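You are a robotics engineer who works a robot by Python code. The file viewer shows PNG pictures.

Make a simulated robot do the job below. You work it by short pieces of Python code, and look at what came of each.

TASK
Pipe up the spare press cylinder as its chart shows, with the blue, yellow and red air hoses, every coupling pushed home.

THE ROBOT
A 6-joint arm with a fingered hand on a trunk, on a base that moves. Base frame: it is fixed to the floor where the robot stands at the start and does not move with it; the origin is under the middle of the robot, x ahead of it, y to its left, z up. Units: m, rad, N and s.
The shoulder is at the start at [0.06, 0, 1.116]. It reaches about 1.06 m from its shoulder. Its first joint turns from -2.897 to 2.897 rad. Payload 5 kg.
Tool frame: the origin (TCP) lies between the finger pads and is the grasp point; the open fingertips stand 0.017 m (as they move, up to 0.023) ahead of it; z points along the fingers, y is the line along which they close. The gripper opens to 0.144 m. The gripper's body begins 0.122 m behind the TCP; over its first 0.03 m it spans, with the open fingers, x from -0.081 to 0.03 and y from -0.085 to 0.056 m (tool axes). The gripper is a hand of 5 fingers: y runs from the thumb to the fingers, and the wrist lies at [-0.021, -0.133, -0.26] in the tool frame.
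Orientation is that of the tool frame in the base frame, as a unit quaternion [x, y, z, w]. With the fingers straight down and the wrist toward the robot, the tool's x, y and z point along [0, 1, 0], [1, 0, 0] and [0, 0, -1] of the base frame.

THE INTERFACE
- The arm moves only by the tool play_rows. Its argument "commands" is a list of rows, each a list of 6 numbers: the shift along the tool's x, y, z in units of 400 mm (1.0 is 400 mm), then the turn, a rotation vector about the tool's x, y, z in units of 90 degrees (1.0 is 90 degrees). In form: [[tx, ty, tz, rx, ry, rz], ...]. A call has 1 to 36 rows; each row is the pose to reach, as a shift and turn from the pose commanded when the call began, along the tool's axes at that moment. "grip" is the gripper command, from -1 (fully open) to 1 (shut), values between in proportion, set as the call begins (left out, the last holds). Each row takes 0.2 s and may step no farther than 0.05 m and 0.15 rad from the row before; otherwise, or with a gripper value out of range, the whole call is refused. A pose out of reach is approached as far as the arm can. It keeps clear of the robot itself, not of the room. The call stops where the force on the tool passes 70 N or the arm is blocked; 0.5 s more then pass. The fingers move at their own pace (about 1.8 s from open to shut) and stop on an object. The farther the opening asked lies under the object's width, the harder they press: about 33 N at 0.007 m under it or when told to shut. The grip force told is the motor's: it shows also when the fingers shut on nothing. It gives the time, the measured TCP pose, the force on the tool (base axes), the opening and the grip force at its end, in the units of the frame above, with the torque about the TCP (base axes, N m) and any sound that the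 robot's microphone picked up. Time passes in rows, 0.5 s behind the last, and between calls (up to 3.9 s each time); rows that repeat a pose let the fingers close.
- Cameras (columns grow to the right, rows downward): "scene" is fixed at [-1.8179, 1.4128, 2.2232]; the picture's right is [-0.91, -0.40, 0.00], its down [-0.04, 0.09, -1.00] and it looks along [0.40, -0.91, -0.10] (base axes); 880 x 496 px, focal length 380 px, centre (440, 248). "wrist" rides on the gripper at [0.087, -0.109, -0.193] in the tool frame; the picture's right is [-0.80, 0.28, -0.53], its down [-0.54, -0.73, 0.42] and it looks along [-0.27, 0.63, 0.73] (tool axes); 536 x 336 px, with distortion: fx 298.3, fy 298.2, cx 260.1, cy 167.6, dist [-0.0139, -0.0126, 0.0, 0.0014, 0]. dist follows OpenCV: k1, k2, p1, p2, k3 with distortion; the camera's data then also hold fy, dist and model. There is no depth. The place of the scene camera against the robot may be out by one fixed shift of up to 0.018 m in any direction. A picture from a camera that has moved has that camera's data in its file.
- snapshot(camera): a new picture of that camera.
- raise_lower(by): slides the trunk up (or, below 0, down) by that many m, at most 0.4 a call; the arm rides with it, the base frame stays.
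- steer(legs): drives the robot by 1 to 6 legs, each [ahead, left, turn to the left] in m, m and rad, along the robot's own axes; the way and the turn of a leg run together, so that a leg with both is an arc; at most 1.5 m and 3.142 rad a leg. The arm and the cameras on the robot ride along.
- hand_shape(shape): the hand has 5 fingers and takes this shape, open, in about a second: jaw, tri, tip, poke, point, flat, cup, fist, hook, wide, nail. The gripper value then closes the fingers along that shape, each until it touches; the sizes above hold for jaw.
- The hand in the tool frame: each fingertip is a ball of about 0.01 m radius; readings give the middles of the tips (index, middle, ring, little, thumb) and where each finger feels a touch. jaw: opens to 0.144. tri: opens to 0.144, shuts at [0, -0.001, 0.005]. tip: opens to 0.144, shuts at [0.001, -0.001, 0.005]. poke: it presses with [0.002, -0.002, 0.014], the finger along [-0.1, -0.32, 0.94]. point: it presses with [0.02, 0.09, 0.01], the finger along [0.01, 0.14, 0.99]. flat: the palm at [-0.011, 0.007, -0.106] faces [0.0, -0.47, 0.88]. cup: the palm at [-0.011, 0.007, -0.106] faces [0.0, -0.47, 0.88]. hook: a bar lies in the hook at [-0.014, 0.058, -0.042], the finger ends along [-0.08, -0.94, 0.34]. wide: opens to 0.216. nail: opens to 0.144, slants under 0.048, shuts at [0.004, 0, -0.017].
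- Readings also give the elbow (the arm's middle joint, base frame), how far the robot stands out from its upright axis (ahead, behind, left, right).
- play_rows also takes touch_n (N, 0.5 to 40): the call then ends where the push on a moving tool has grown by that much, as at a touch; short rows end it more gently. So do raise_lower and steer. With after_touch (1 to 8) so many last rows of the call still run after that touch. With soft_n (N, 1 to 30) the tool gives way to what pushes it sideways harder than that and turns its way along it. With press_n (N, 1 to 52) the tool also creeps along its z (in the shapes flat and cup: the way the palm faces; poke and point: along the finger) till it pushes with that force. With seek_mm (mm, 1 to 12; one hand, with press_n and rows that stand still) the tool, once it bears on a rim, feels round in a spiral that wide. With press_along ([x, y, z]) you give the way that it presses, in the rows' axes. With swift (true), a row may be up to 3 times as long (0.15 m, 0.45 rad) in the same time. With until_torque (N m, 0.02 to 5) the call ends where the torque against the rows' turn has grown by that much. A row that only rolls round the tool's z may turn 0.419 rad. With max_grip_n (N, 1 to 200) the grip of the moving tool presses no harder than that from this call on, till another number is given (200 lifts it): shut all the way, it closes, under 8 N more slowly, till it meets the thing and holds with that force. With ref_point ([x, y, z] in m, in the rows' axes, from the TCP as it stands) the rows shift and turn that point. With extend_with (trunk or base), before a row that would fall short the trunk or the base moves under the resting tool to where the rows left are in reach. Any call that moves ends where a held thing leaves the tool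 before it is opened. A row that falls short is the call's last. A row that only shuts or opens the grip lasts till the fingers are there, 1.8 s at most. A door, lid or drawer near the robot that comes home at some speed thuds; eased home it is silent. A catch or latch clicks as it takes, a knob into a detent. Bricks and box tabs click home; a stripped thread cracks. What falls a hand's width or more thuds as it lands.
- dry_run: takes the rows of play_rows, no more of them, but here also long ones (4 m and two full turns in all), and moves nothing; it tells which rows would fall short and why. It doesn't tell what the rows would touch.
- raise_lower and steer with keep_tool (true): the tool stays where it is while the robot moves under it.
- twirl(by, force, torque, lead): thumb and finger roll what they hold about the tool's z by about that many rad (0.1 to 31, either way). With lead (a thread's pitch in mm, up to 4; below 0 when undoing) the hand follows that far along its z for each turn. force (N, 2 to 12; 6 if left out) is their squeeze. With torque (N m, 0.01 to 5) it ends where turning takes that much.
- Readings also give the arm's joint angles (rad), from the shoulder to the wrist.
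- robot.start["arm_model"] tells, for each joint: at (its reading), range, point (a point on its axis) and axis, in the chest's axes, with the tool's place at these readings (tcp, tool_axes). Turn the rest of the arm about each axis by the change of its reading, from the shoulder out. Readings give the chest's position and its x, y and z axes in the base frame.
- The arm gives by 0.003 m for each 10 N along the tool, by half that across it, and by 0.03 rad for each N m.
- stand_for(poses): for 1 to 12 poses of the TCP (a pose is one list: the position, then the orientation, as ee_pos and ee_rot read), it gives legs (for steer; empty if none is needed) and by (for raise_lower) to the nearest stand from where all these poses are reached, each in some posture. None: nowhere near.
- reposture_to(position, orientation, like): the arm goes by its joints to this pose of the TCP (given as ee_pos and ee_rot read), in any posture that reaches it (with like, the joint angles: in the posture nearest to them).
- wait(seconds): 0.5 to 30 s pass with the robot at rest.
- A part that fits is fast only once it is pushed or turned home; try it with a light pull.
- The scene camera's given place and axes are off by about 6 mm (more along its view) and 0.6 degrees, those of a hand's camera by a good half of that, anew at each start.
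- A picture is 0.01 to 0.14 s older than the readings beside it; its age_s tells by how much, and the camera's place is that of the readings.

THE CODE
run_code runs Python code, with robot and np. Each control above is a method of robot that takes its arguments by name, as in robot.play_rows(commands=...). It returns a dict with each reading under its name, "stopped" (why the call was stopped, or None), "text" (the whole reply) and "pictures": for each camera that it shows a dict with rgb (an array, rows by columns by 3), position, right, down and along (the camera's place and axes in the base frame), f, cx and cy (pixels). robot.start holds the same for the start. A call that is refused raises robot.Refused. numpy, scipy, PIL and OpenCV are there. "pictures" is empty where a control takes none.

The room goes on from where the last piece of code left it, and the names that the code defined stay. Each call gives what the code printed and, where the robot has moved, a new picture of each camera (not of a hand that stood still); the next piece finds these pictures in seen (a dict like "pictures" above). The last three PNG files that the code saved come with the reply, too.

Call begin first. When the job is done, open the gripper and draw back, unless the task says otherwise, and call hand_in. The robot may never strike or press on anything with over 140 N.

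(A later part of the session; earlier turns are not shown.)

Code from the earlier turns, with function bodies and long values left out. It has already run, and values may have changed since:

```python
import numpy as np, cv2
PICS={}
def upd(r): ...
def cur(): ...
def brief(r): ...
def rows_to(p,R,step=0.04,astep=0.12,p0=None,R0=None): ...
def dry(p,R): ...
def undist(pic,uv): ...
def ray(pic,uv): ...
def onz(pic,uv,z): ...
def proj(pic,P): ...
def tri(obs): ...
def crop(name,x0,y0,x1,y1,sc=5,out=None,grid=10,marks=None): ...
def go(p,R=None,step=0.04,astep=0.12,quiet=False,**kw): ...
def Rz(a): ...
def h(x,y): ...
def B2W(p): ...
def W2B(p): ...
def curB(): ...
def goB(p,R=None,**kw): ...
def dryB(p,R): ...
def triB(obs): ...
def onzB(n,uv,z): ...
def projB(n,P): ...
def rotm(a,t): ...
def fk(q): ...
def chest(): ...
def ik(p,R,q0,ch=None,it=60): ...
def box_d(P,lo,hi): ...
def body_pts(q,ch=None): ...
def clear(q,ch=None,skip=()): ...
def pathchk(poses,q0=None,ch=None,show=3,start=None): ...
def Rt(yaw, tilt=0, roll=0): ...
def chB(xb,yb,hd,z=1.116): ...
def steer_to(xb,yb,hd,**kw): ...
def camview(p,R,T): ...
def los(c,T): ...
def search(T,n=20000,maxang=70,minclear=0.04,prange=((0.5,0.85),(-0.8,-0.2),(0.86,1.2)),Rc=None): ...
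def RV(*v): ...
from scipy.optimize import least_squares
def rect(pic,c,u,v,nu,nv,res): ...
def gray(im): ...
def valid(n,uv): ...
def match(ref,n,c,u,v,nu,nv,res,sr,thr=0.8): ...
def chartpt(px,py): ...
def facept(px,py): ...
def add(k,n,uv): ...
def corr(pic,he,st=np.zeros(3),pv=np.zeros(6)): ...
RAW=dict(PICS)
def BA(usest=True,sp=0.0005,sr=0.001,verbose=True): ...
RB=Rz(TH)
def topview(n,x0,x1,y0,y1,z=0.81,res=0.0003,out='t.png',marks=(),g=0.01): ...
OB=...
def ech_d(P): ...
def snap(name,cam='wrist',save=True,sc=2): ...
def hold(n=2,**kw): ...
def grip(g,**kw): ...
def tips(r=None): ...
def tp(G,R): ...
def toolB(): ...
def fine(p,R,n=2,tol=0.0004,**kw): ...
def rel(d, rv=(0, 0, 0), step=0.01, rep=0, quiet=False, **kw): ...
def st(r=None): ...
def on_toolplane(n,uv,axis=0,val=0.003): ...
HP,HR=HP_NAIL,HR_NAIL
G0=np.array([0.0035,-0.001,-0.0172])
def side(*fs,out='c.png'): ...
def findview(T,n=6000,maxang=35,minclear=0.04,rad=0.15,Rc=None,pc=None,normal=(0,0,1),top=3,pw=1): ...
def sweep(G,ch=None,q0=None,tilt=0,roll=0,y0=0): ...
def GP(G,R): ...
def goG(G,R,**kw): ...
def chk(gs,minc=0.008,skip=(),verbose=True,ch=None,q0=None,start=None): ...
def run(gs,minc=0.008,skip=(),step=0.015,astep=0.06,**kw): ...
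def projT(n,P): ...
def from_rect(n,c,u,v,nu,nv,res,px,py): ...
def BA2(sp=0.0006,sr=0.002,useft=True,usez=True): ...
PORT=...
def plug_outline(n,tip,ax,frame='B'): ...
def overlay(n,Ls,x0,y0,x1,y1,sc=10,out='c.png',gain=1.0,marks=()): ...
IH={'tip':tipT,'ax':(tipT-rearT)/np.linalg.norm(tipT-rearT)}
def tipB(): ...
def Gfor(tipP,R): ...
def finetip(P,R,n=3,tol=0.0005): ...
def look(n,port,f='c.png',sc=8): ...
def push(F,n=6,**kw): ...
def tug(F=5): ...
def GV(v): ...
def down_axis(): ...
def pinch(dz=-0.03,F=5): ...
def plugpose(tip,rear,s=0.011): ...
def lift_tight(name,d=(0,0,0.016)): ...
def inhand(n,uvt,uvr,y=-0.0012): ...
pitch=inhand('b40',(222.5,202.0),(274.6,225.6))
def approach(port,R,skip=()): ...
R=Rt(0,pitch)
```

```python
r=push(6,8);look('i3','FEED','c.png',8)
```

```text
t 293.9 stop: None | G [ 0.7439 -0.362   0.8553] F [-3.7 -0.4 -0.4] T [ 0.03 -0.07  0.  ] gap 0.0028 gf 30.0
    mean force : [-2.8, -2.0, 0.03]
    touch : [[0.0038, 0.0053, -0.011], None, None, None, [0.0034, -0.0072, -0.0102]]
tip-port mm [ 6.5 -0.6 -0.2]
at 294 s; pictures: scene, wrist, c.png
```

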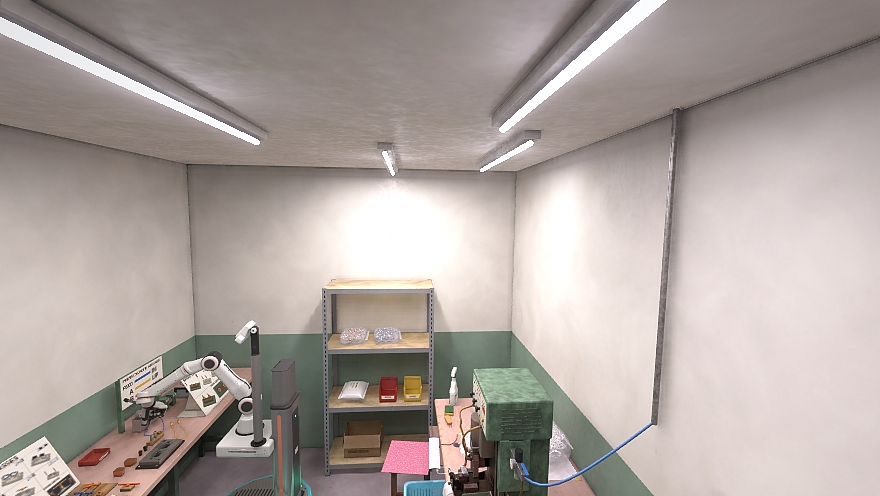

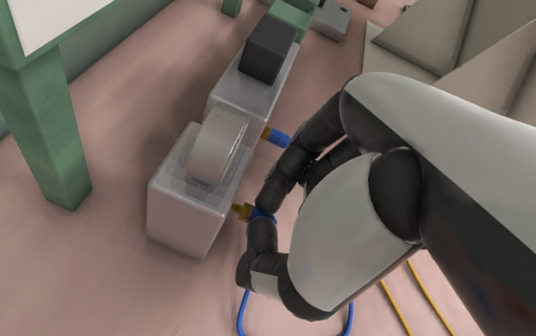

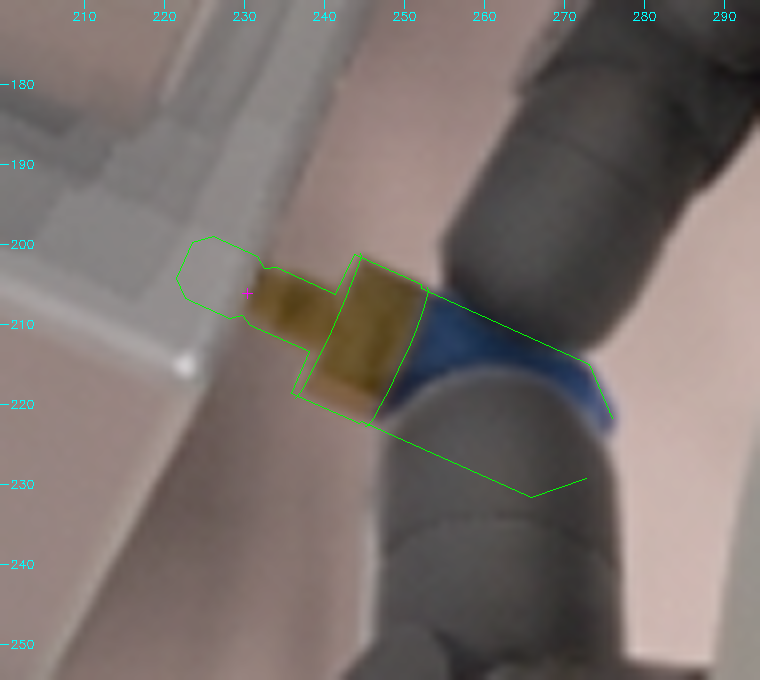

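```python
def home(port,Fs=(12,18,25,25,29)):
    for F in Fs:
        r=push(F,7);p,R=toolB();print('  depth mm',((p+R.apply(IH['tip'])-PORT[port])*1000).round(1))
        if r.get('heard') or r['stopped']: break
    return r
r=home('FEED');look('i5','FEED','a.png',7)
if r.get('heard'):
    tug(5);look('i6','FEED','b.png',7);side('a.png','b.png')
```

```text
t 295.8 stop: None | G [ 0.7476 -0.3625  0.8562] F [-9.2 -0.9 -0.5] T [-0.   -0.09  0.01] gap 0.0028 gf 30.4
    mean force : [-6.49, -4.22, 0.84]
    touch : [[0.0031, 0.0044, -0.0112], None, None, None, [0.0026, -0.0065, -0.0109]]
  depth mm [ 9.9  0.7 -0.1]
t 297.4 stop: None | G [ 0.7497 -0.362   0.8562] F [-16.6   0.3   2. ] T [-0.01 -0.18  0.01] gap 0.0028 gf 30.0
    mean force : [-13.08, -6.83, 1.48]
    touch : [[0.0024, 0.0048, -0.0105], None, None, None, [0.0019, -0.007, -0.0111]]
  depth mm [12.9 -0.2 -0.6]
t 299.1 stop: None | G [ 0.757  -0.3628  0.8566] F [-21.8  -0.3   3.1] T [ 0.   -0.27 -0.07] gap 0.0034 gf 30.0
    mean force : [-15.8, -8.66, 2.66]
    touch : [[0.0039, 0.0061, -0.0084], None, None, None, [-0.0003, -0.007, -0.0112]]
    heard : snap
  depth mm [19.3 -1.1  0.8]
tip-port mm [19.3 -1.1  0.8]
Fx -12.9 G [ 0.7568 -0.3629  0.8567] None None
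Fx -2.9 G [ 0.7554 -0.3622  0.8562] None None
Fx -1.1 G [ 0.7554 -0.3622  0.8562] None None
Fx 4.9 G [ 0.755  -0.3628  0.8555] None None
tip-port mm [17.1  0.1 -0.7]
at 302 s; pictures: scene, wrist, c.png
```

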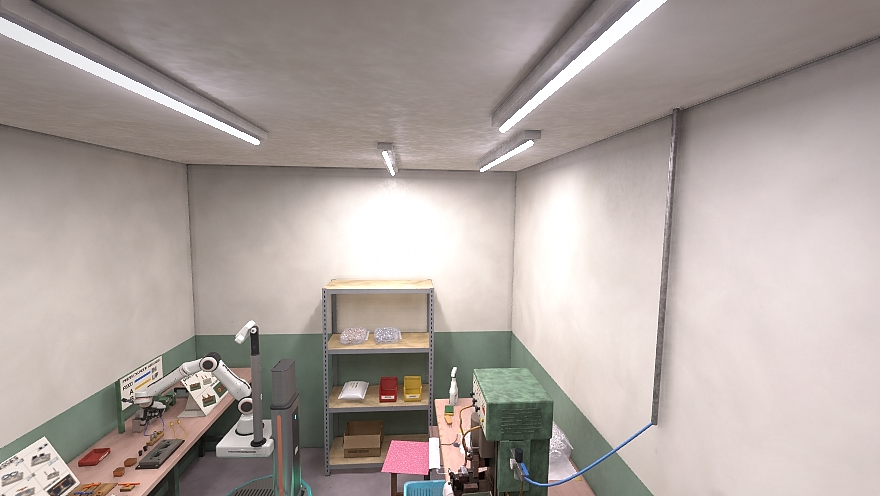

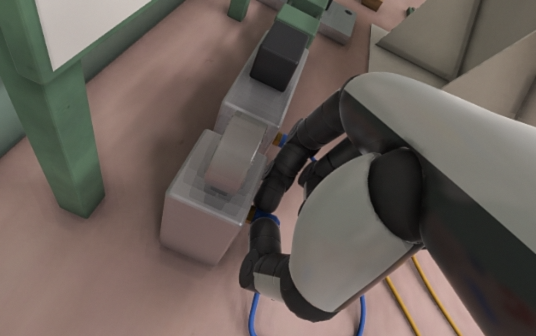

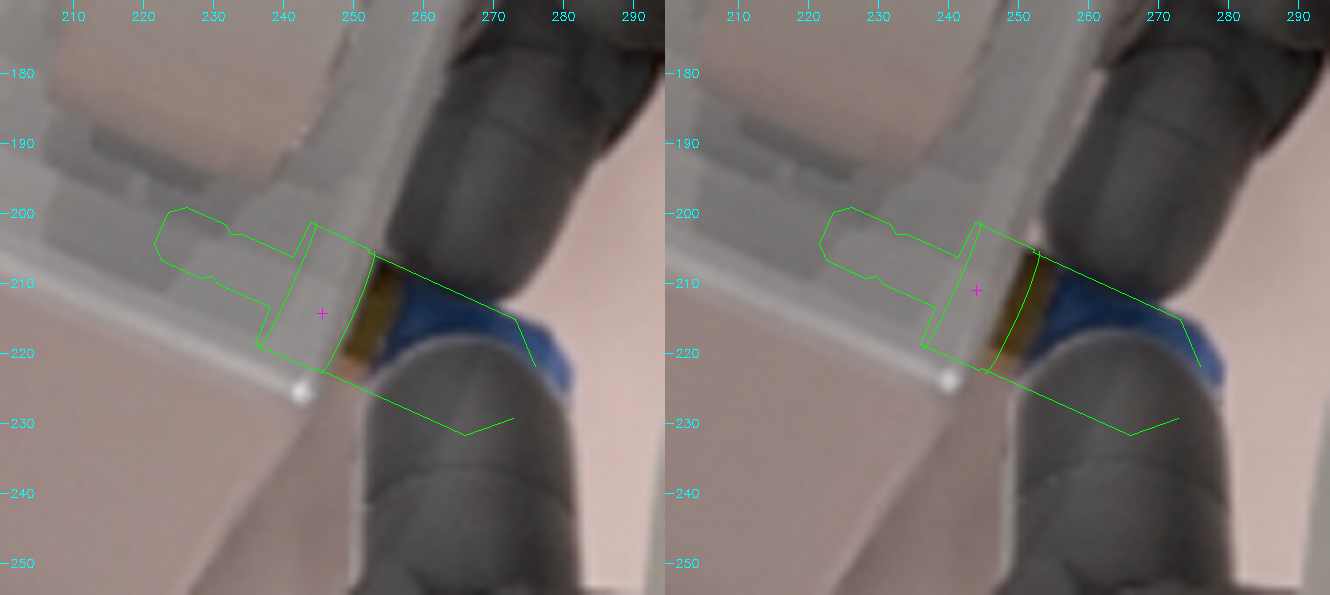

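```python
def release(g=0.68,up=(-0.004,0,0.03)):
    r=rel((0.001,0,0),rep=1,quiet=True);r=grip(g);tips()
    r=rel(up,step=0.005,touch_n=4);assert not r['stopped']
release();r=rel((-0.03,0,0.05),step=0.015)
OB['pFEED']=([0.735,-0.37,0.842],[0.772,-0.355,0.858])
V=findview([(0.63,-0.42,0.807),(0.60,-0.45,0.807),(0.45,-0.28,0.807),(0.75,-0.36,0.85),(0.75,-0.45,0.85)],n=25000,maxang=40,Rc=Rt(10),pc=(0.58,-0.38,1.05),rad=0.12)
run([GV(V[0])],minc=0.02,step=0.03,astep=0.08)
snap('y0');topview('y0',0.38,0.80,-0.56,-0.16,z=0.806,res=0.0005,g=0.02);
```

```text
gap 0.0235 gf 0.0 index [ 0.003   0.0216 -0.0153] thumb [ 0.0028 -0.0233 -0.0179] mid [ 0.0029 -0.0009 -0.0166] {}
t 305.6 stop: None | G [ 0.7494 -0.361   0.8856] F [ 0.2 -0.1 -1.1] T [-0.02 -0.01  0.03] gap 0.0233 gf 0.0
t 306.8 stop: None | G [ 0.72   -0.362   0.9343] F [-0.7  0.  -0.9] T [0.01 0.03 0.01] gap 0.0233 gf 0.0
1.91 [ 0.5222 -0.356   1.061 ] [22. 10.  9.] cam [ 0.61 -0.3   1.27] [[178.0, 128.0], [205.0, 133.0], [175.0, 278.0], [87.0, 68.0], [148.0, 37.0]] [-0.01 -0.1   0.    1.73 -0.81  1.81  0.63] (0.088, 'echart', 'h3')
1.89 [ 0.5091 -0.411   1.0941] [14. 20. 19.] cam [ 0.61 -0.31  1.29] [[123.0, 126.0], [151.0, 138.0], [80.0, 284.0], [36.0, 41.0], [113.0, 29.0]] [ 0.02 -0.05  0.    1.61 -1.01  1.95  0.27] (0.072, 'echart', 'h3')
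1.87 [ 0.4886 -0.4571  1.0656] [24.  7. 17.] cam [ 0.55 -0.4   1.29] [[133.0, 146.0], [162.0, 153.0], [107.0, 304.0], [35.0, 79.0], [105.0, 53.0]] [ 0.32 -0.2   0.    1.81 -0.61  1.62  0.27] (0.071, 'echart', 'h3')
ok  [ 0.529 -0.36   1.077] err 0.0000 dq 0.07 q4min 1.69 q6min 1.36 [-0.01 -0.1   0.    1.73 -0.81  1.81  0.63] [(0.059, 'gauge', 'h2'), (0.065, 'echart', 'h4'), (0.07, 'feed', 'h0')]
t 309.2 stop: None | G [ 0.5275 -0.3603  1.0804] F [ 0.2 -0.5 -0.2] T [-0.01 -0.   -0.01] gap 0.0233 gf 0.0
at 309 s; pictures: scene, wrist, y0.png, t.png
```

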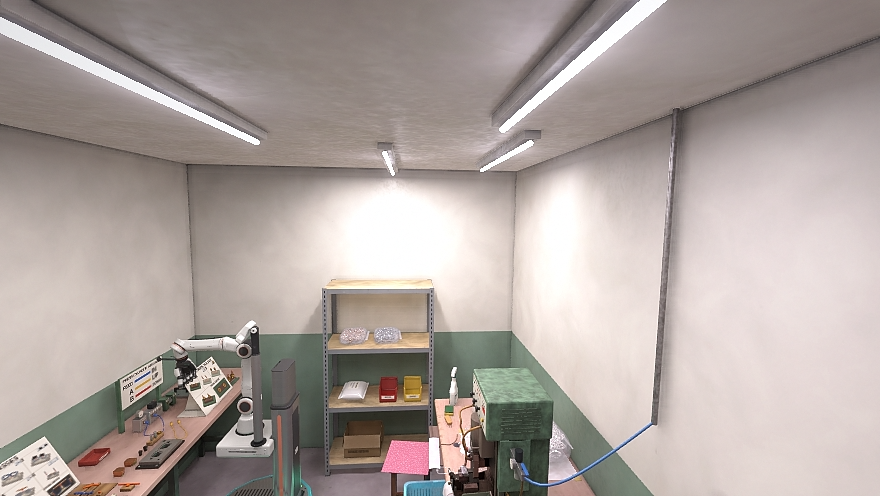

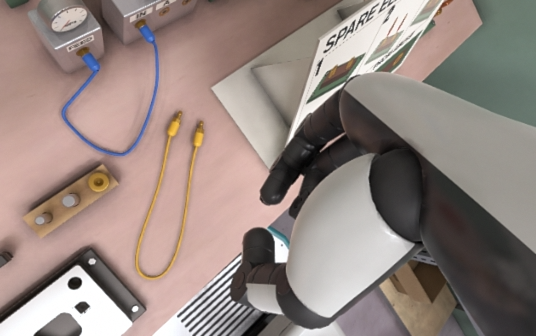

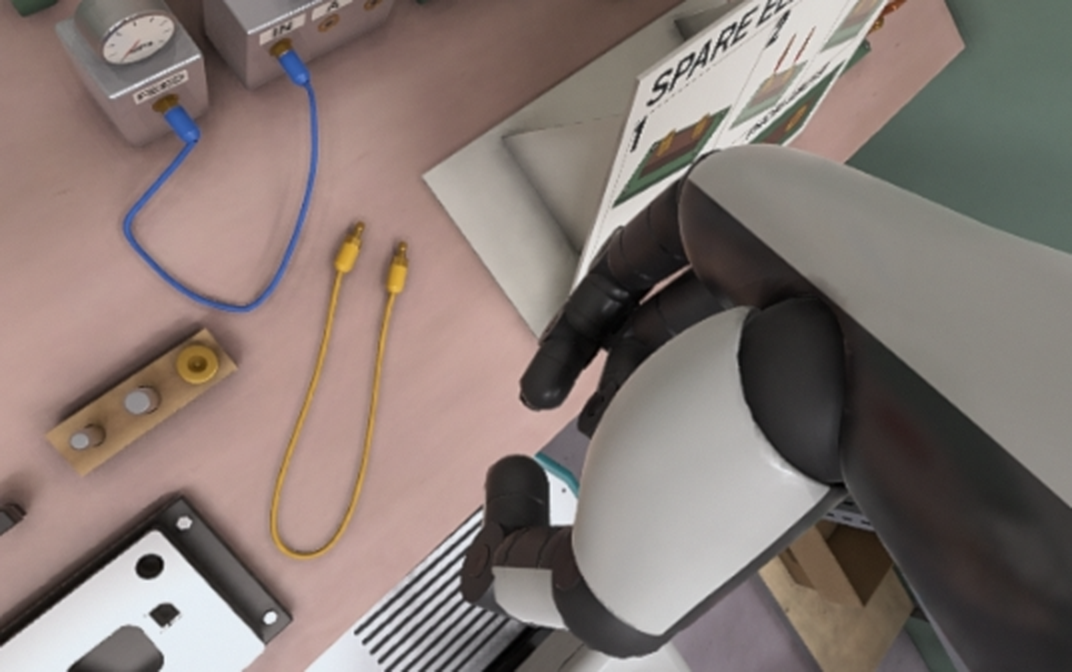

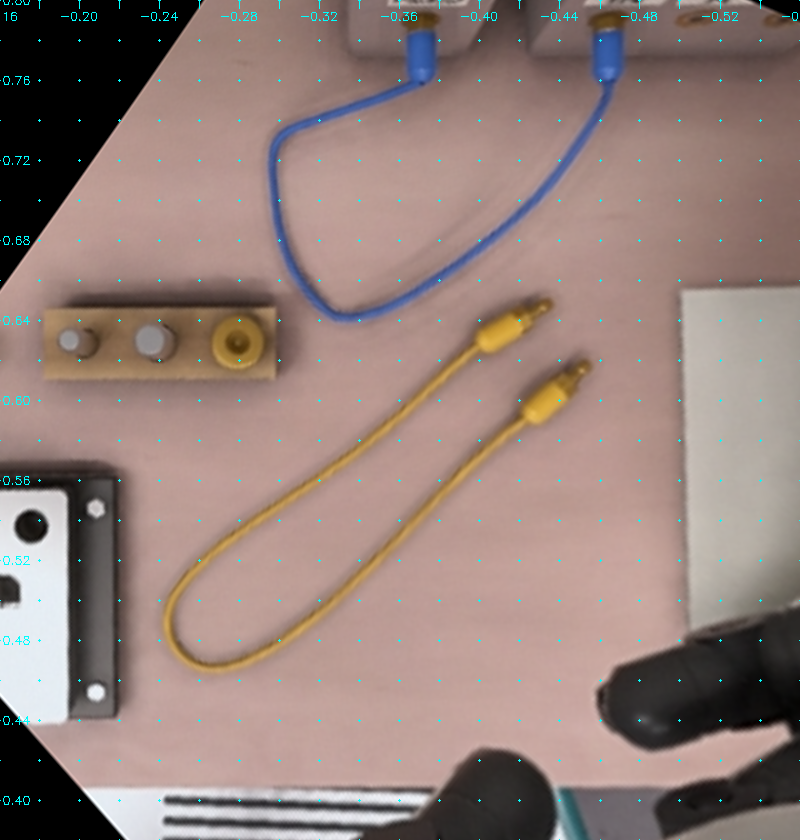

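```python
print('ech tl',triB([('w2',h(328,438)),('y0',h(638,77))]),'tri tip',onzB('y0',h(504,137),0.803),onzB('b23',h(610,103),0.803),'bl',onzB('y0',h(540,343),0.803))
print('tri top',triB([('b23',h(935,88)),('b34',(514,36))]))
snap('s9','scene',save=False)
# calibrate scene camera by a small rotation and shift
known=[((0.632,-0.411,0.807),(170.6,423.3)),((0.597,-0.433,0.807),(178,421)),((0.617,-0.088,0.811),(139.6,452.3)),((0.617,-0.134,0.811),(144.6,447.7)),((0.6525,-0.5015,0.803),(176.5,416.5)),((0.464,-0.503,0.803),(205.5,415.5)),((0.617,-0.503,1.067),(180.3,379.5)),((0.62,-0.925,1.067),(212,356.3))]
def fs(x): return np.r_[np.concatenate([projB(corr(RAW['s9'],x),P)[0]-uv for P,uv in known])/0.4,x[:3]/0.008,x[3:]/0.01]
s_=least_squares(fs,np.zeros(6));SC=s_.x;print(SC,(fs(SC)[:16]*0.4).round(1))
_snap=snap
def snapS(n):
    p=_snap(n,'scene',save=False);PICS[n]=corr(p,SC);return PICS[n]
def model_overlay(n,box=(130,310,270,440),sc=8,out='b.png'):
    P,Rr,N=body_pts(PICS[n]['q']);uv=projB(n,P);z=(B2W(P)-PICS[n]['position'])@PICS[n]['along'];a=np.linspace(0,2*np.pi,24)
    overlay(n,[u+PICS[n]['f']*r_/zz*np.c_[np.cos(a),np.sin(a)] for u,r_,zz,nm in zip(uv,Rr,z,N) if nm!='upper'][::2],*box,sc,out=out)
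snapS('s9');model_overlay('s9',(150,310,260,400),9)
```

```text
ech tl (array([ 0.6133, -0.5017,  1.0668]), [array([ 0., -1.]), array([0.2, 1.6])]) tri tip [ 0.6454 -0.5889  0.803 ] [ 0.6467 -0.8363  0.803 ] bl [ 0.4793 -0.5055  0.803 ]
tri top (array([ 0.5841, -0.5856,  1.0073]), [array([-0.5,  0.2]), array([ 0.4, -0. ])])
[ 0.0041  0.0043 -0.0129  0.0043  0.0002 -0.017 ] [ 0.6 -0.3  0.8  0.1 -0.6  0.6 -0.1  0.3 -0.1 -0.1 -0.3  0.1 -0.1 -0.4
 -0.1 -0.4]
at 309 s; pictures: b.png
```

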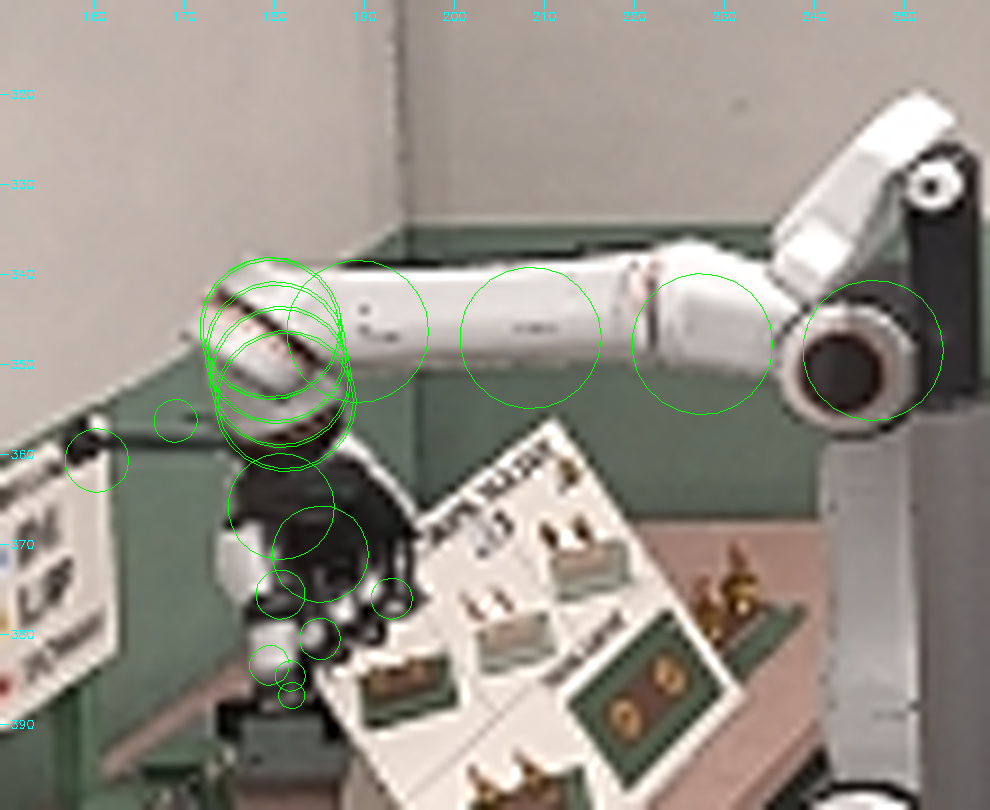

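```python
def body_pts(q,ch=None):
    c,C=ch or chest();P,Rm,pts,axs=fk(q)
    L=[];Rr=[];N=[]
    w=P+Rm@np.array([-0.021,-0.133,-0.26])
    for nm,a,b,rad,k in [('upper',pts[1],pts[2],0.06,6),('elbow',pts[2],pts[3],0.052,4),('fore',pts[3],pts[4],0.042,12),('wrist',pts[4],w,0.047,4),('wrist2',w,pts[5],0.046,4)]:
        for t in np.linspace(0,1,k): L.append(a+(b-a)*t);Rr.append(rad);N.append(nm)
    H=P+HP@Rm.T
    L=np.r_[np.array(L),H];Rr=np.r_[Rr,HR];N+=['h%d'%i for i in range(len(HP))]
    return W2B(L@C.T+c),Rr,N
def ech_d(P):
    a=np.array([0.463,0.803]);b=np.array([0.619,1.069]);u=(b-a)/np.linalg.norm(b-a);nn=np.array([u[1],-u[0]])
    Q=np.c_[(P[:,[0,2]]-a)@u,P[:,1],(P[:,[0,2]]-a)@nn];d=box_d(Q,[0,-0.927,-0.002],[np.linalg.norm(b-a),-0.501,0.005])
    a=np.array([0.647,0.803]);b=np.array([0.585,1.01]);u=(b-a)/np.linalg.norm(b-a);nn=np.array([u[1],-u[0]])
    Q=np.c_[(P[:,[0,2]]-a)@u,P[:,1],(P[:,[0,2]]-a)@nn]
    for y in (-0.588,-0.837): d=np.minimum(d,box_d(Q,[0,y-0.004,-0.04],[np.linalg.norm(b-a),y+0.004,0]))
    return d
def Rins(tilt,roll): return Rt(0,tilt,roll)
for base in [(0.045,-0.33,0),(0.045,-0.45,0),(0.045,-0.55,0),(0.045,-0.65,0)]:
    ch=chB(*base,1.175)
    for port,tilt,roll in [('A',13,20),('UP',13,0),('UP',13,20),('UP',13,30),('UP',6,20),('DOWN',13,8)]:
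        R=Rins(tilt,roll);out=[]
        for dx in (-0.012,0.017):
            G=Gfor(PORT[port]+[dx,0,0],R);q,e=ik(B2W(tp(G,R)),RB*R,[0,0.8,0,1.5,-1.1,1.1,2.0],ch);cl=clear(q,ch);out.append([c for c in cl if c[1] in('echart','pchart')][:1]+([c for c in cl if c[1] not in('echart','pchart')][:1] if dx>0 else []))
        print(base[1],port,tilt,roll,q.round(2),'%.3f'%e,out)
```

```text
-0.33 A 13 20 [ 0.2   0.79  0.    1.62 -0.68  0.64  1.73] 0.000 [[(0.006, 'echart', 'wrist2')], [(0.029, 'echart', 'wrist2'), (0.004, 'valve', 'h2')]]
-0.33 UP 13 0 [ 0.38  0.92  0.    1.47 -1.27  0.68  1.99] 0.000 [[(-0.017, 'echart', 'wrist2')], [(0.01, 'echart', 'wrist'), (0.004, 'cyl', 'h2')]]
-0.33 UP 13 20 [ 0.5   0.95  0.    1.31 -0.49  0.69  1.23] 0.000 [[(-0.012, 'echart', 'wrist2')], [(0.016, 'echart', 'wrist2'), (0.004, 'cyl', 'h2')]]
-0.33 UP 13 30 [ 0.57  1.01  0.    1.18 -0.24  0.84  0.92] 0.000 [[(-0.012, 'echart', 'wrist2')], [(0.016, 'echart', 'wrist2'), (0.004, 'cyl', 'h2')]]
-0.33 UP 6 20 [ 0.49  1.01  0.    1.16 -0.56  0.91  1.1 ] 0.000 [[(0.014, 'echart', 'wrist2')], [(0.021, 'pchart', 'h17'), (0.001, 'cyl', 'h2')]]
-0.33 DOWN 13 8 [ 0.31  0.85  0.    1.54 -1.04  0.66  1.89] 0.000 [[(-0.014, 'echart', 'wrist2')], [(0.014, 'echart', 'wrist2'), (0.003, 'cyl', 'h3')]]
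-0.45 A 13 20 [-0.01  0.76  0.    1.66 -0.74  0.7   1.95] 0.000 [[(0.006, 'echart', 'wrist2')], [(0.029, 'echart', 'wrist2'), (0.004, 'valve', 'h2')]]
-0.45 UP 13 0 [ 0.18  0.85  0.    1.61 -1.32  0.78  2.17] 0.000 [[(-0.017, 'echart', 'wrist2')], [(0.01, 'echart', 'wrist'), (0.004, 'cyl', 'h2')]]
-0.45 UP 13 20 [ 0.33  0.83  0.    1.53 -0.61  0.63  1.55] 0.000 [[(-0.012, 'echart', 'wrist2')], [(0.016, 'echart', 'wrist2'), (0.004, 'cyl', 'h2')]]
-0.45 UP 13 30 [ 0.4   0.87  0.    1.46 -0.27  0.7   1.18] 0.000 [[(-0.012, 'echart', 'wrist2')], [(0.016, 'echart', 'wrist2'), (0.004, 'cyl', 'h2')]]
-0.45 UP 6 20 [ 0.32  0.88  0.    1.4  -0.61  0.83  1.36] 0.000 [[(0.014, 'echart', 'wrist2')], [(0.021, 'pchart', 'h17'), (0.001, 'cyl', 'h2')]]
-0.45 DOWN 13 8 [ 0.11  0.8   0.    1.64 -1.09  0.74  2.08] 0.000 [[(-0.014, 'echart', 'wrist2')], [(0.014, 'echart', 'wrist2'), (0.003, 'cyl', 'h3')]]
-0.55 A 13 20 [-0.18  0.78  0.    1.63 -0.75  0.79  2.08] 0.000 [[(0.006, 'echart', 'wrist2')], [(0.029, 'echart', 'wrist2'), (0.004, 'valve', 'h2')]]
-0.55 UP 13 0 [ 0.01  0.83  0.    1.65 -1.29  0.88  2.24] 0.000 [[(-0.017, 'echart', 'wrist2')], [(0.01, 'echart', 'wrist'), (0.004, 'cyl', 'h2')]]
-0.55 UP 13 20 [ 0.17  0.78  0.    1.63 -0.69  0.64  1.78] 0.000 [[(-0.012, 'echart', 'wrist2')], [(0.016, 'echart', 'wrist2'), (0.004, 'cyl', 'h2')]]
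-0.55 UP 13 30 [ 0.25  0.8   0.    1.59 -0.33  0.64  1.42] 0.000 [[(-0.012, 'echart', 'wrist2')], [(0.016, 'echart', 'wrist2'), (0.004, 'cyl', 'h2')]]
-0.55 UP 6 20 [ 0.16  0.83  0.    1.51 -0.65  0.83  1.55] 0.000 [[(0.014, 'echart', 'wrist2')], [(0.021, 'pchart', 'h17'), (0.001, 'cyl', 'h2')]]
-0.55 DOWN 13 8 [-0.07  0.8   0.    1.65 -1.07  0.84  2.17] 0.000 [[(-0.014, 'echart', 'wrist2')], [(0.014, 'echart', 'wrist2'), (0.003, 'cyl', 'h3')]]
-0.65 A 13 20 [-0.34  0.84  0.    1.52 -0.75  0.91  2.15] 0.000 [[(0.006, 'echart', 'wrist2')], [(0.029, 'echart', 'wrist2'), (0.004, 'valve', 'h2')]]
-0.65 UP 13 0 [-0.16  0.84  0.    1.62 -1.23  1.    2.27] 0.000 [[(-0.017, 'echart', 'wrist2')], [(0.01, 'echart', 'wrist'), (0.004, 'cyl', 'h2')]]
-0.65 UP 13 20 [-0.01  0.76  0.    1.66 -0.74  0.7   1.95] 0.000 [[(-0.012, 'echart', 'wrist2')], [(0.016, 'echart', 'wrist2'), (0.004, 'cyl', 'h2')]]
-0.65 UP 13 30 [ 0.08  0.76  0.    1.66 -0.39  0.63  1.65] 0.000 [[(-0.012, 'echart', 'wrist2')], [(0.016, 'echart', 'wrist2'), (0.004, 'cyl', 'h2')]]
-0.65 UP 6 20 [-0.    0.81  0.    1.54 -0.67  0.88  1.71] 0.000 [[(0.014, 'echart', 'wrist2')], [(0.021, 'pchart', 'h17'), (0.001, 'cyl', 'h2')]]
-0.65 DOWN 13 8 [-0.24  0.83  0.    1.59 -1.03  0.96  2.22] 0.000 [[(-0.014, 'echart', 'wrist2')], [(0.014, 'echart', 'wrist2'), (0.003, 'cyl', 'h3')]]
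at 309 s; pictures: none, as the robot has not moved
```

```python
def body_pts(q,ch=None):
    c,C=ch or chest();P,Rm,pts,axs=fk(q)
    L=[];Rr=[];N=[]
    w=P+Rm@np.array([-0.021,-0.133,-0.26])
    for nm,a,b,r0,r1,k in [('upper',pts[1],pts[2],0.06,0.06,6),('elbow',pts[2],pts[3],0.055,0.048,4),('fore',pts[3],pts[4],0.042,0.042,12),('wrist',pts[4],w,0.047,0.046,4),('wrist2',w,pts[5],0.046,0.040,4)]:
        for t in np.linspace(0,1,k): L.append(a+(b-a)*t);Rr.append(r0+(r1-r0)*t);N.append(nm)
    H=P+HP@Rm.T
    L=np.r_[np.array(L),H];Rr=np.r_[Rr,HR];N+=['h%d'%i for i in range(len(HP))]
    return W2B(L@C.T+c),Rr,N
HR[15]=0.04;HP[15]=(-0.024,-0.07,-0.177)
r=upd(robot.raise_lower(by=0.19,keep_tool=True));st(r);print(r['chest position'],r['joint angles'])
R=Rt(-58,10)
run([((0.58,-0.36,0.98),Rt(-35,10)),((0.595,-0.375,0.90),R)],minc=0.02,step=0.025,astep=0.08)
snap('y1',save=False);topview('y1',0.56,0.70,-0.48,-0.35,z=0.807,res=0.00018);
```

```text
t 312.6 stop: None | G [ 0.5277 -0.3593  1.0789] F [ 0.1 -0.5 -0.8] T [0.01 0.03 0.  ] gap 0.0233 gf 0.0
[0.1919, -0.2687, 1.174] [-0.014, 0.0, 0.0, 2.096, -0.618, 1.229, 0.99]
ok  [ 0.58 -0.36  0.98] err 0.0000 dq 0.08 q4min 1.88 q6min 1.22 [-0.26  0.46  0.    1.88 -1.    1.51  2.33] [(0.079, 'echart', 'h3'), (0.141, 'bush', 'h1'), (0.142, 'studs', 'h6')]
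ok  [ 0.595 -0.375  0.9  ] err 0.0000 dq 0.04 q4min 1.65 q6min 1.52 [-0.18  0.74  0.    1.65 -0.86  1.59  2.52] [(0.079, 'bush', 'h5'), (0.081, 'echart', 'h3'), (0.089, 'bench', 'h1')]
t 315.8 stop: None | G [ 0.5802 -0.3602  0.9793] F [ 0.1 -0.   0.1] T [0.05 0.02 0.01] gap 0.0233 gf 0.0
t 317.4 stop: None | G [ 0.5955 -0.3761  0.9033] F [ 0.6 -0.2  0.4] T [ 0.02 -0.   -0.02] gap 0.0233 gf 0.0
at 317 s; pictures: scene, wrist, t.png
```

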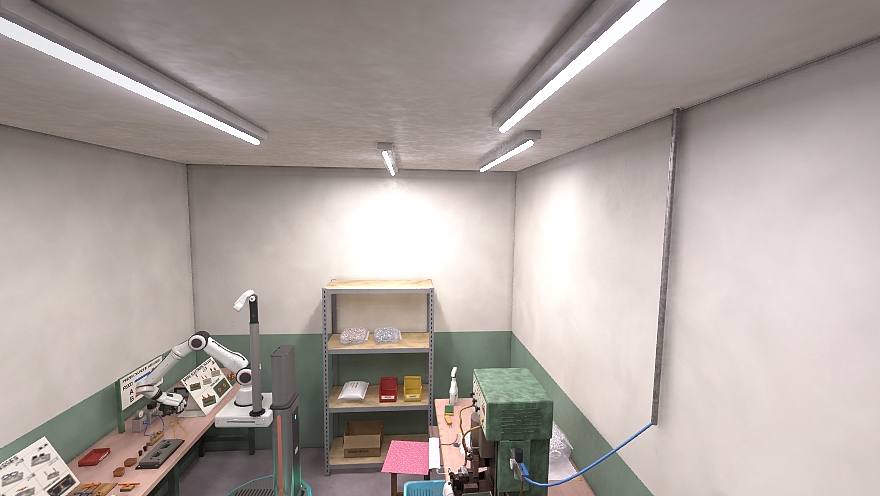

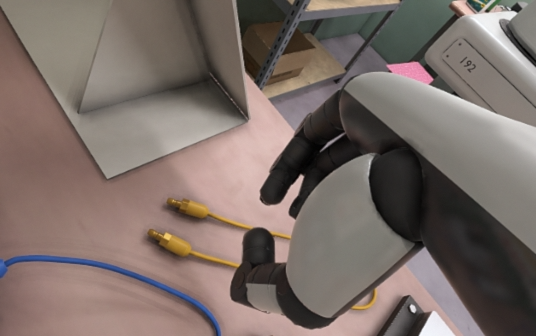

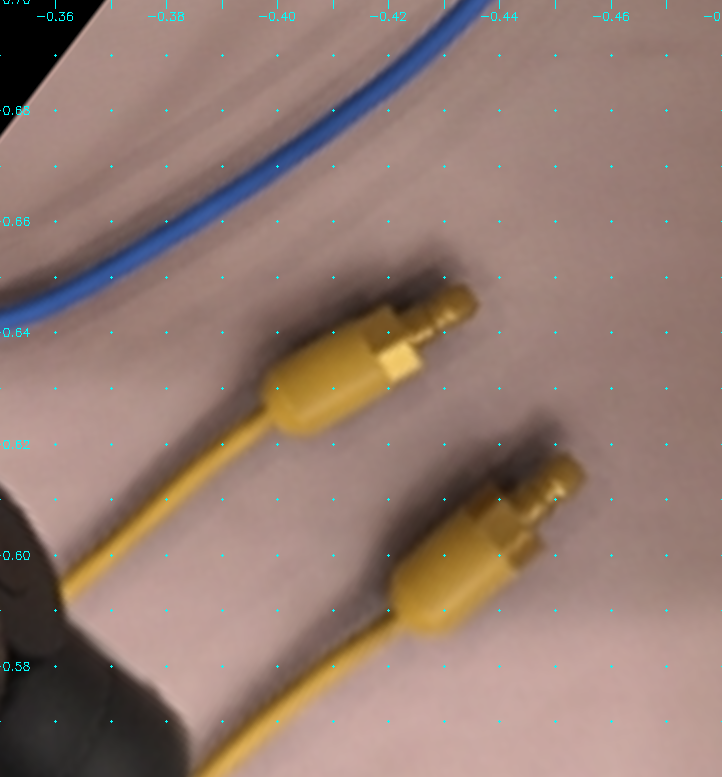

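```python
Gp,yaw=plugpose((0.6468,-0.4357),(0.6255,-0.3985),0.0095);print(Gp,yaw)
R=Rt(yaw,10)
tips(grip(0.73))
chk([(Gp+[0,0,0.835],R),(Gp+[0,0,0.811],R)],skip=('bench',))
run([(Gp+[0,0,0.835],R)],step=0.015)
fine(tp(Gp+[0,0,0.830],R),R,n=2)
r=rel((0,0,-0.022),step=0.003,touch_n=2.5);tips();p,R_=toolB();print(p+R_.apply(G0))
snap('y2',save=False);overlay('y2',plug_outline('y2',IH['tip'],IH['ax'],'T'),195,160,320,270,8,gain=1.3)
```

```text
[ 0.6303 -0.4069  0.    ] -60.205382795833756
gap 0.0197 gf 0.1 index [ 0.0047  0.0199 -0.0167] thumb [ 0.0031 -0.0194 -0.0178] mid [ 0.0039  0.0003 -0.0173] {}
ok  [ 0.63  -0.407  0.835] err 0.0000 dq 0.04 q4min 1.47 q6min 1.55 [-0.11  0.94  0.    1.47 -0.86  1.55  2.53] [(0.047, 'pFEED', 'h7'), (0.059, 'bush', 'h10'), (0.061, 'gauge', 'h16')]
ok  [ 0.63  -0.407  0.811] err 0.0000 dq 0.02 q4min 1.45 q6min 1.52 [-0.12  0.99  0.    1.45 -0.85  1.52  2.55] [(0.036, 'pFEED', 'h7'), (0.039, 'gauge', 'h16'), (0.046, 'bush', 'h11')]
ok  [ 0.63  -0.407  0.835] err 0.0000 dq 0.04 q4min 1.47 q6min 1.55 [-0.11  0.94  0.    1.47 -0.86  1.55  2.53] [(0.024, 'bench', 'h1'), (0.047, 'pFEED', 'h7'), (0.059, 'bush', 'h10')]
t 319.8 stop: None | G [ 0.6299 -0.4064  0.8337] F [-0.8 -0.6 -0.1] T [-0.   -0.01  0.  ] gap 0.0202 gf 0.2
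fine err mm [ 0.1 -2.1 -1.5] deg [-0.05 -0.14  0.17]
t 322.5 stop: stopped in row 6: the force on the tool changed by as much as was asked; the commanded pose now lies on the row's line, as far along as the tool got | G [ 0.6299 -0.4083  0.8183] F [-0.5 -0.5  1.6] T [ 0.01  0.03 -0.01] gap 0.0197 gf 0.1
    stopped in row 6 : the force on the tool changed by as much as was asked; the commanded pose now lies on the row's line, as far along as the tool got
gap 0.0197 gf 0.1 index [ 0.0033  0.0197 -0.0156] thumb [ 0.003  -0.021  -0.0179] mid [ 0.0032 -0.0007 -0.0168] {}
[ 0.6302 -0.4074  0.8191]
at 323 s; pictures: scene, wrist, c.png
```

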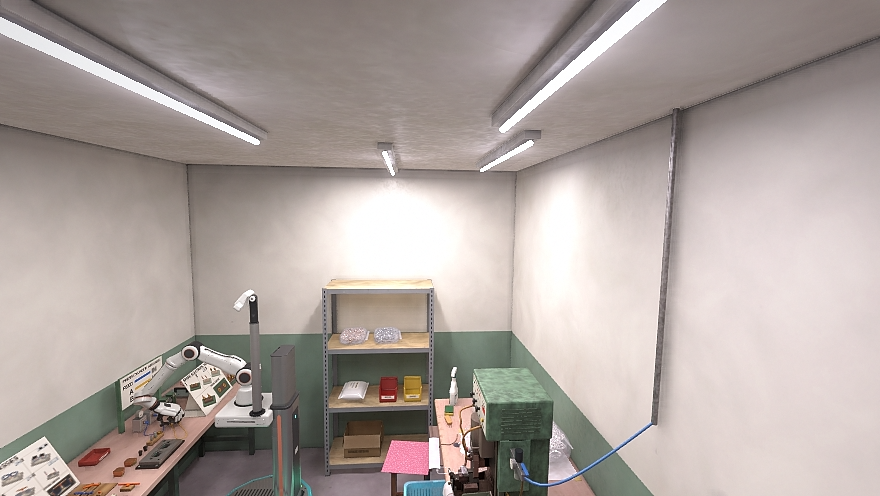

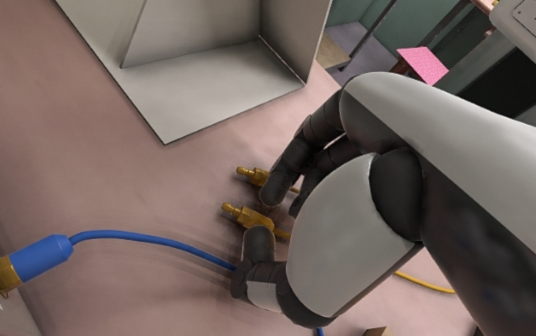

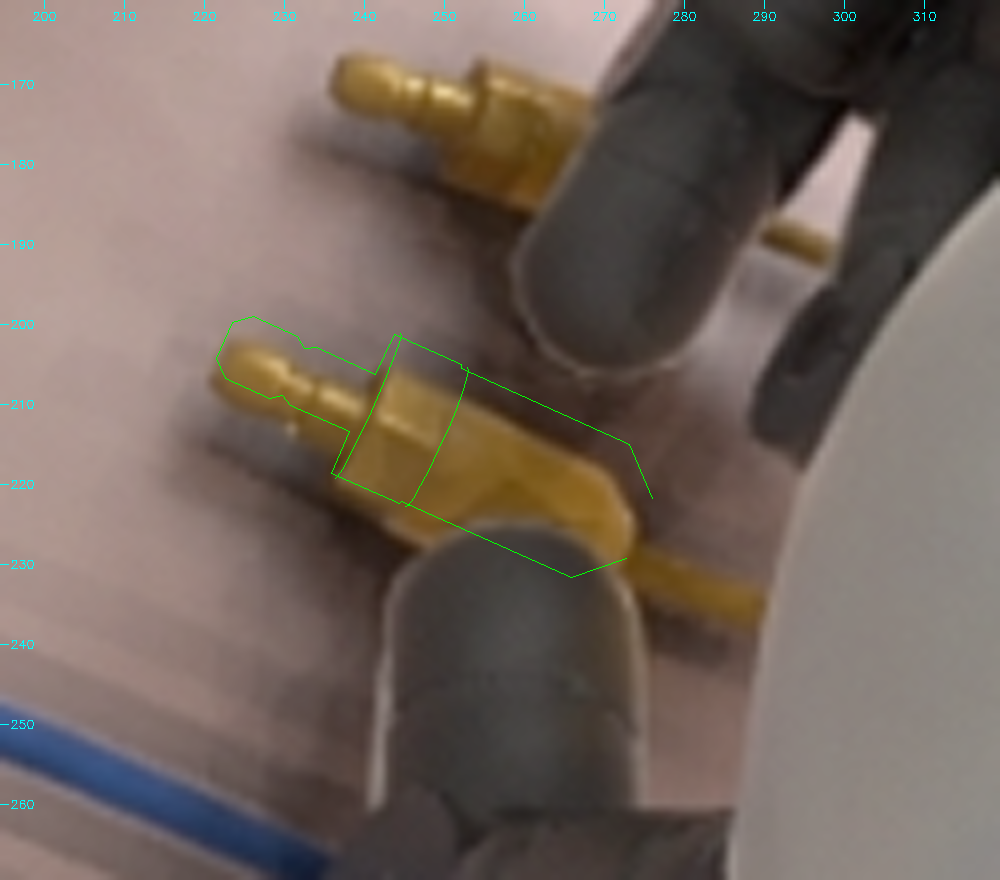

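```python
r=hold(6);st(r)
for i in range(4):
    r=rel((0,0,-0.002),rep=4,touch_n=4)
    if r['stopped'] or r.get('touch'):break
snap('y2',save=False);overlay('y2',plug_outline('y2',IH['tip'],IH['ax'],'T'),195,160,320,290,7,gain=1.3)
```

```text
t 323.8 stop: None | G [ 0.6299 -0.4083  0.8184] F [-0.5  0.1  0.8] T [-0.    0.01 -0.02] gap 0.0197 gf 0.0
    mean force : [-0.03, 0.02, 0.88]
t 325.0 stop: None | G [ 0.6302 -0.4081  0.818 ] F [ 0.1 -1.5  3.3] T [-0.04  0.16  0.02] gap 0.0203 gf 0.1
    mean force : [0.55, -0.6, 3.83]
    touch : [[-0.0025, 0.0449, -0.0224], None, None, None, None]
at 325 s; pictures: scene, wrist, c.png
```

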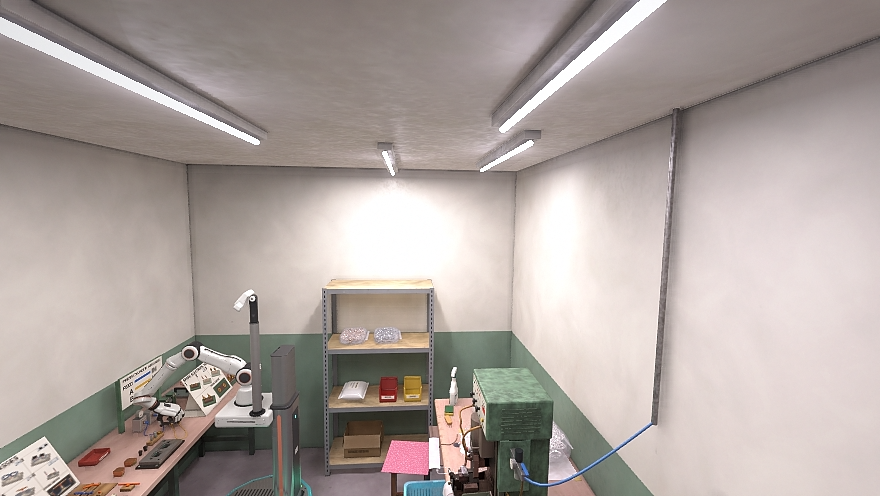

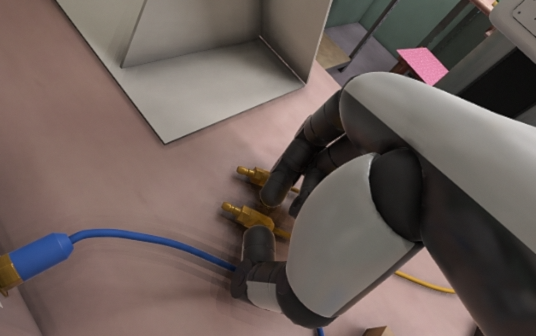

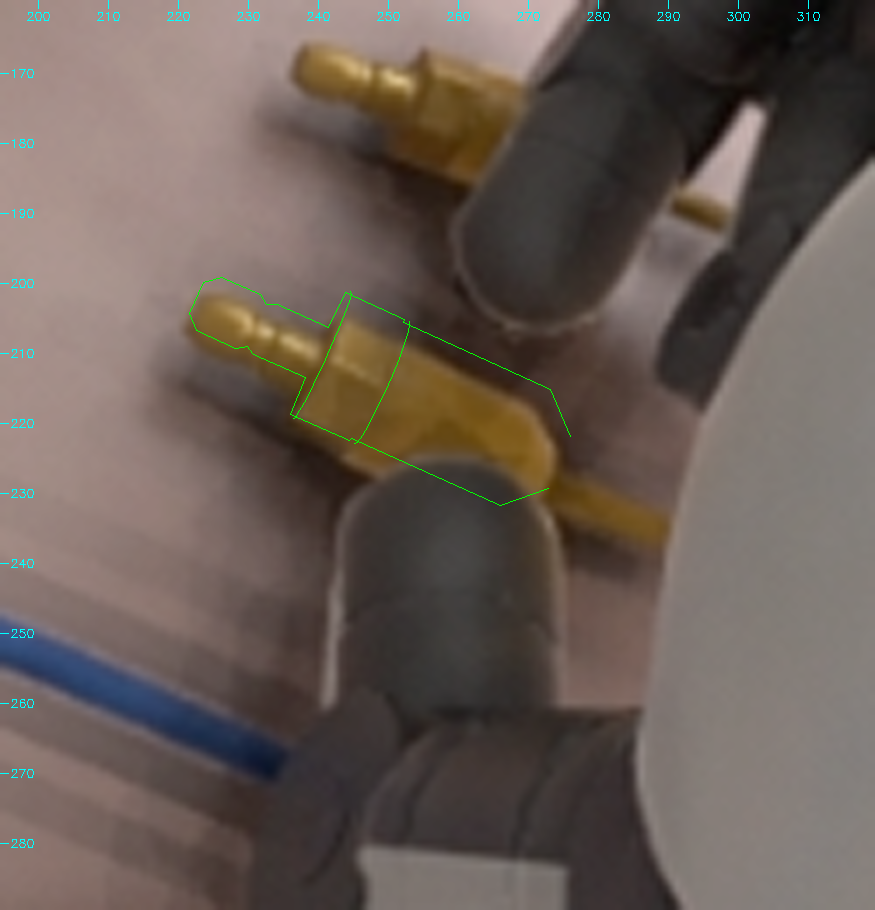

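```python
ty=R.apply([0,1,0])
r=rel((0,0,0.002),rep=1,quiet=True)
r=rel(-0.012*ty+[0,0,-0.003],step=0.003,touch_n=3)
r=rel(-0.014*ty+[0,0,-0.0035],step=0.003,touch_n=3)
r=rel(0.004*ty,step=0.003,touch_n=3)
snap('y3',save=False);overlay('y3',plug_outline('y3',IH['tip'],IH['ax'],'T'),195,140,320,290,6,gain=1.3,out='a.png')
topview('y3',0.58,0.70,-0.47,-0.36,z=0.807,res=0.00014,out='t.png');
```

```text
t 326.9 stop: stopped in row 3: the force on the tool changed by as much as was asked; the commanded pose now lies on the row's line, as far along as the tool got | G [ 0.6321 -0.4055  0.8194] F [-0.1 -0.2  2.3] T [-0.02  0.07 -0.02] gap 0.0201 gf 0.1
    touch : [[-0.0031, 0.0458, -0.0261], None, None, None, None]
    stopped in row 3 : the force on the tool changed by as much as was asked; the commanded pose now lies on the row's line, as far along as the tool got
t 328.2 stop: stopped in row 4: the force on the tool changed by as much as was asked; the commanded pose now lies on the row's line, as far along as the tool got | G [ 0.6381 -0.4029  0.8192] F [1.1 0.9 3. ] T [-0.11  0.14 -0.03] gap 0.0198 gf 0.1
    touch : [[-0.0012, 0.046, -0.0211], None, None, None, None]
    stopped in row 4 : the force on the tool changed by as much as was asked; the commanded pose now lies on the row's line, as far along as the tool got
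t 329.1 stop: None | G [ 0.6358 -0.4046  0.8177] F [0.8 0.4 4. ] T [-0.12  0.16  0.05] gap 0.0204 gf 0.1
    touch : [[-0.0008, 0.0454, -0.0214], None, None, None, None]
at 329 s; pictures: scene, wrist, a.png, t.png
```

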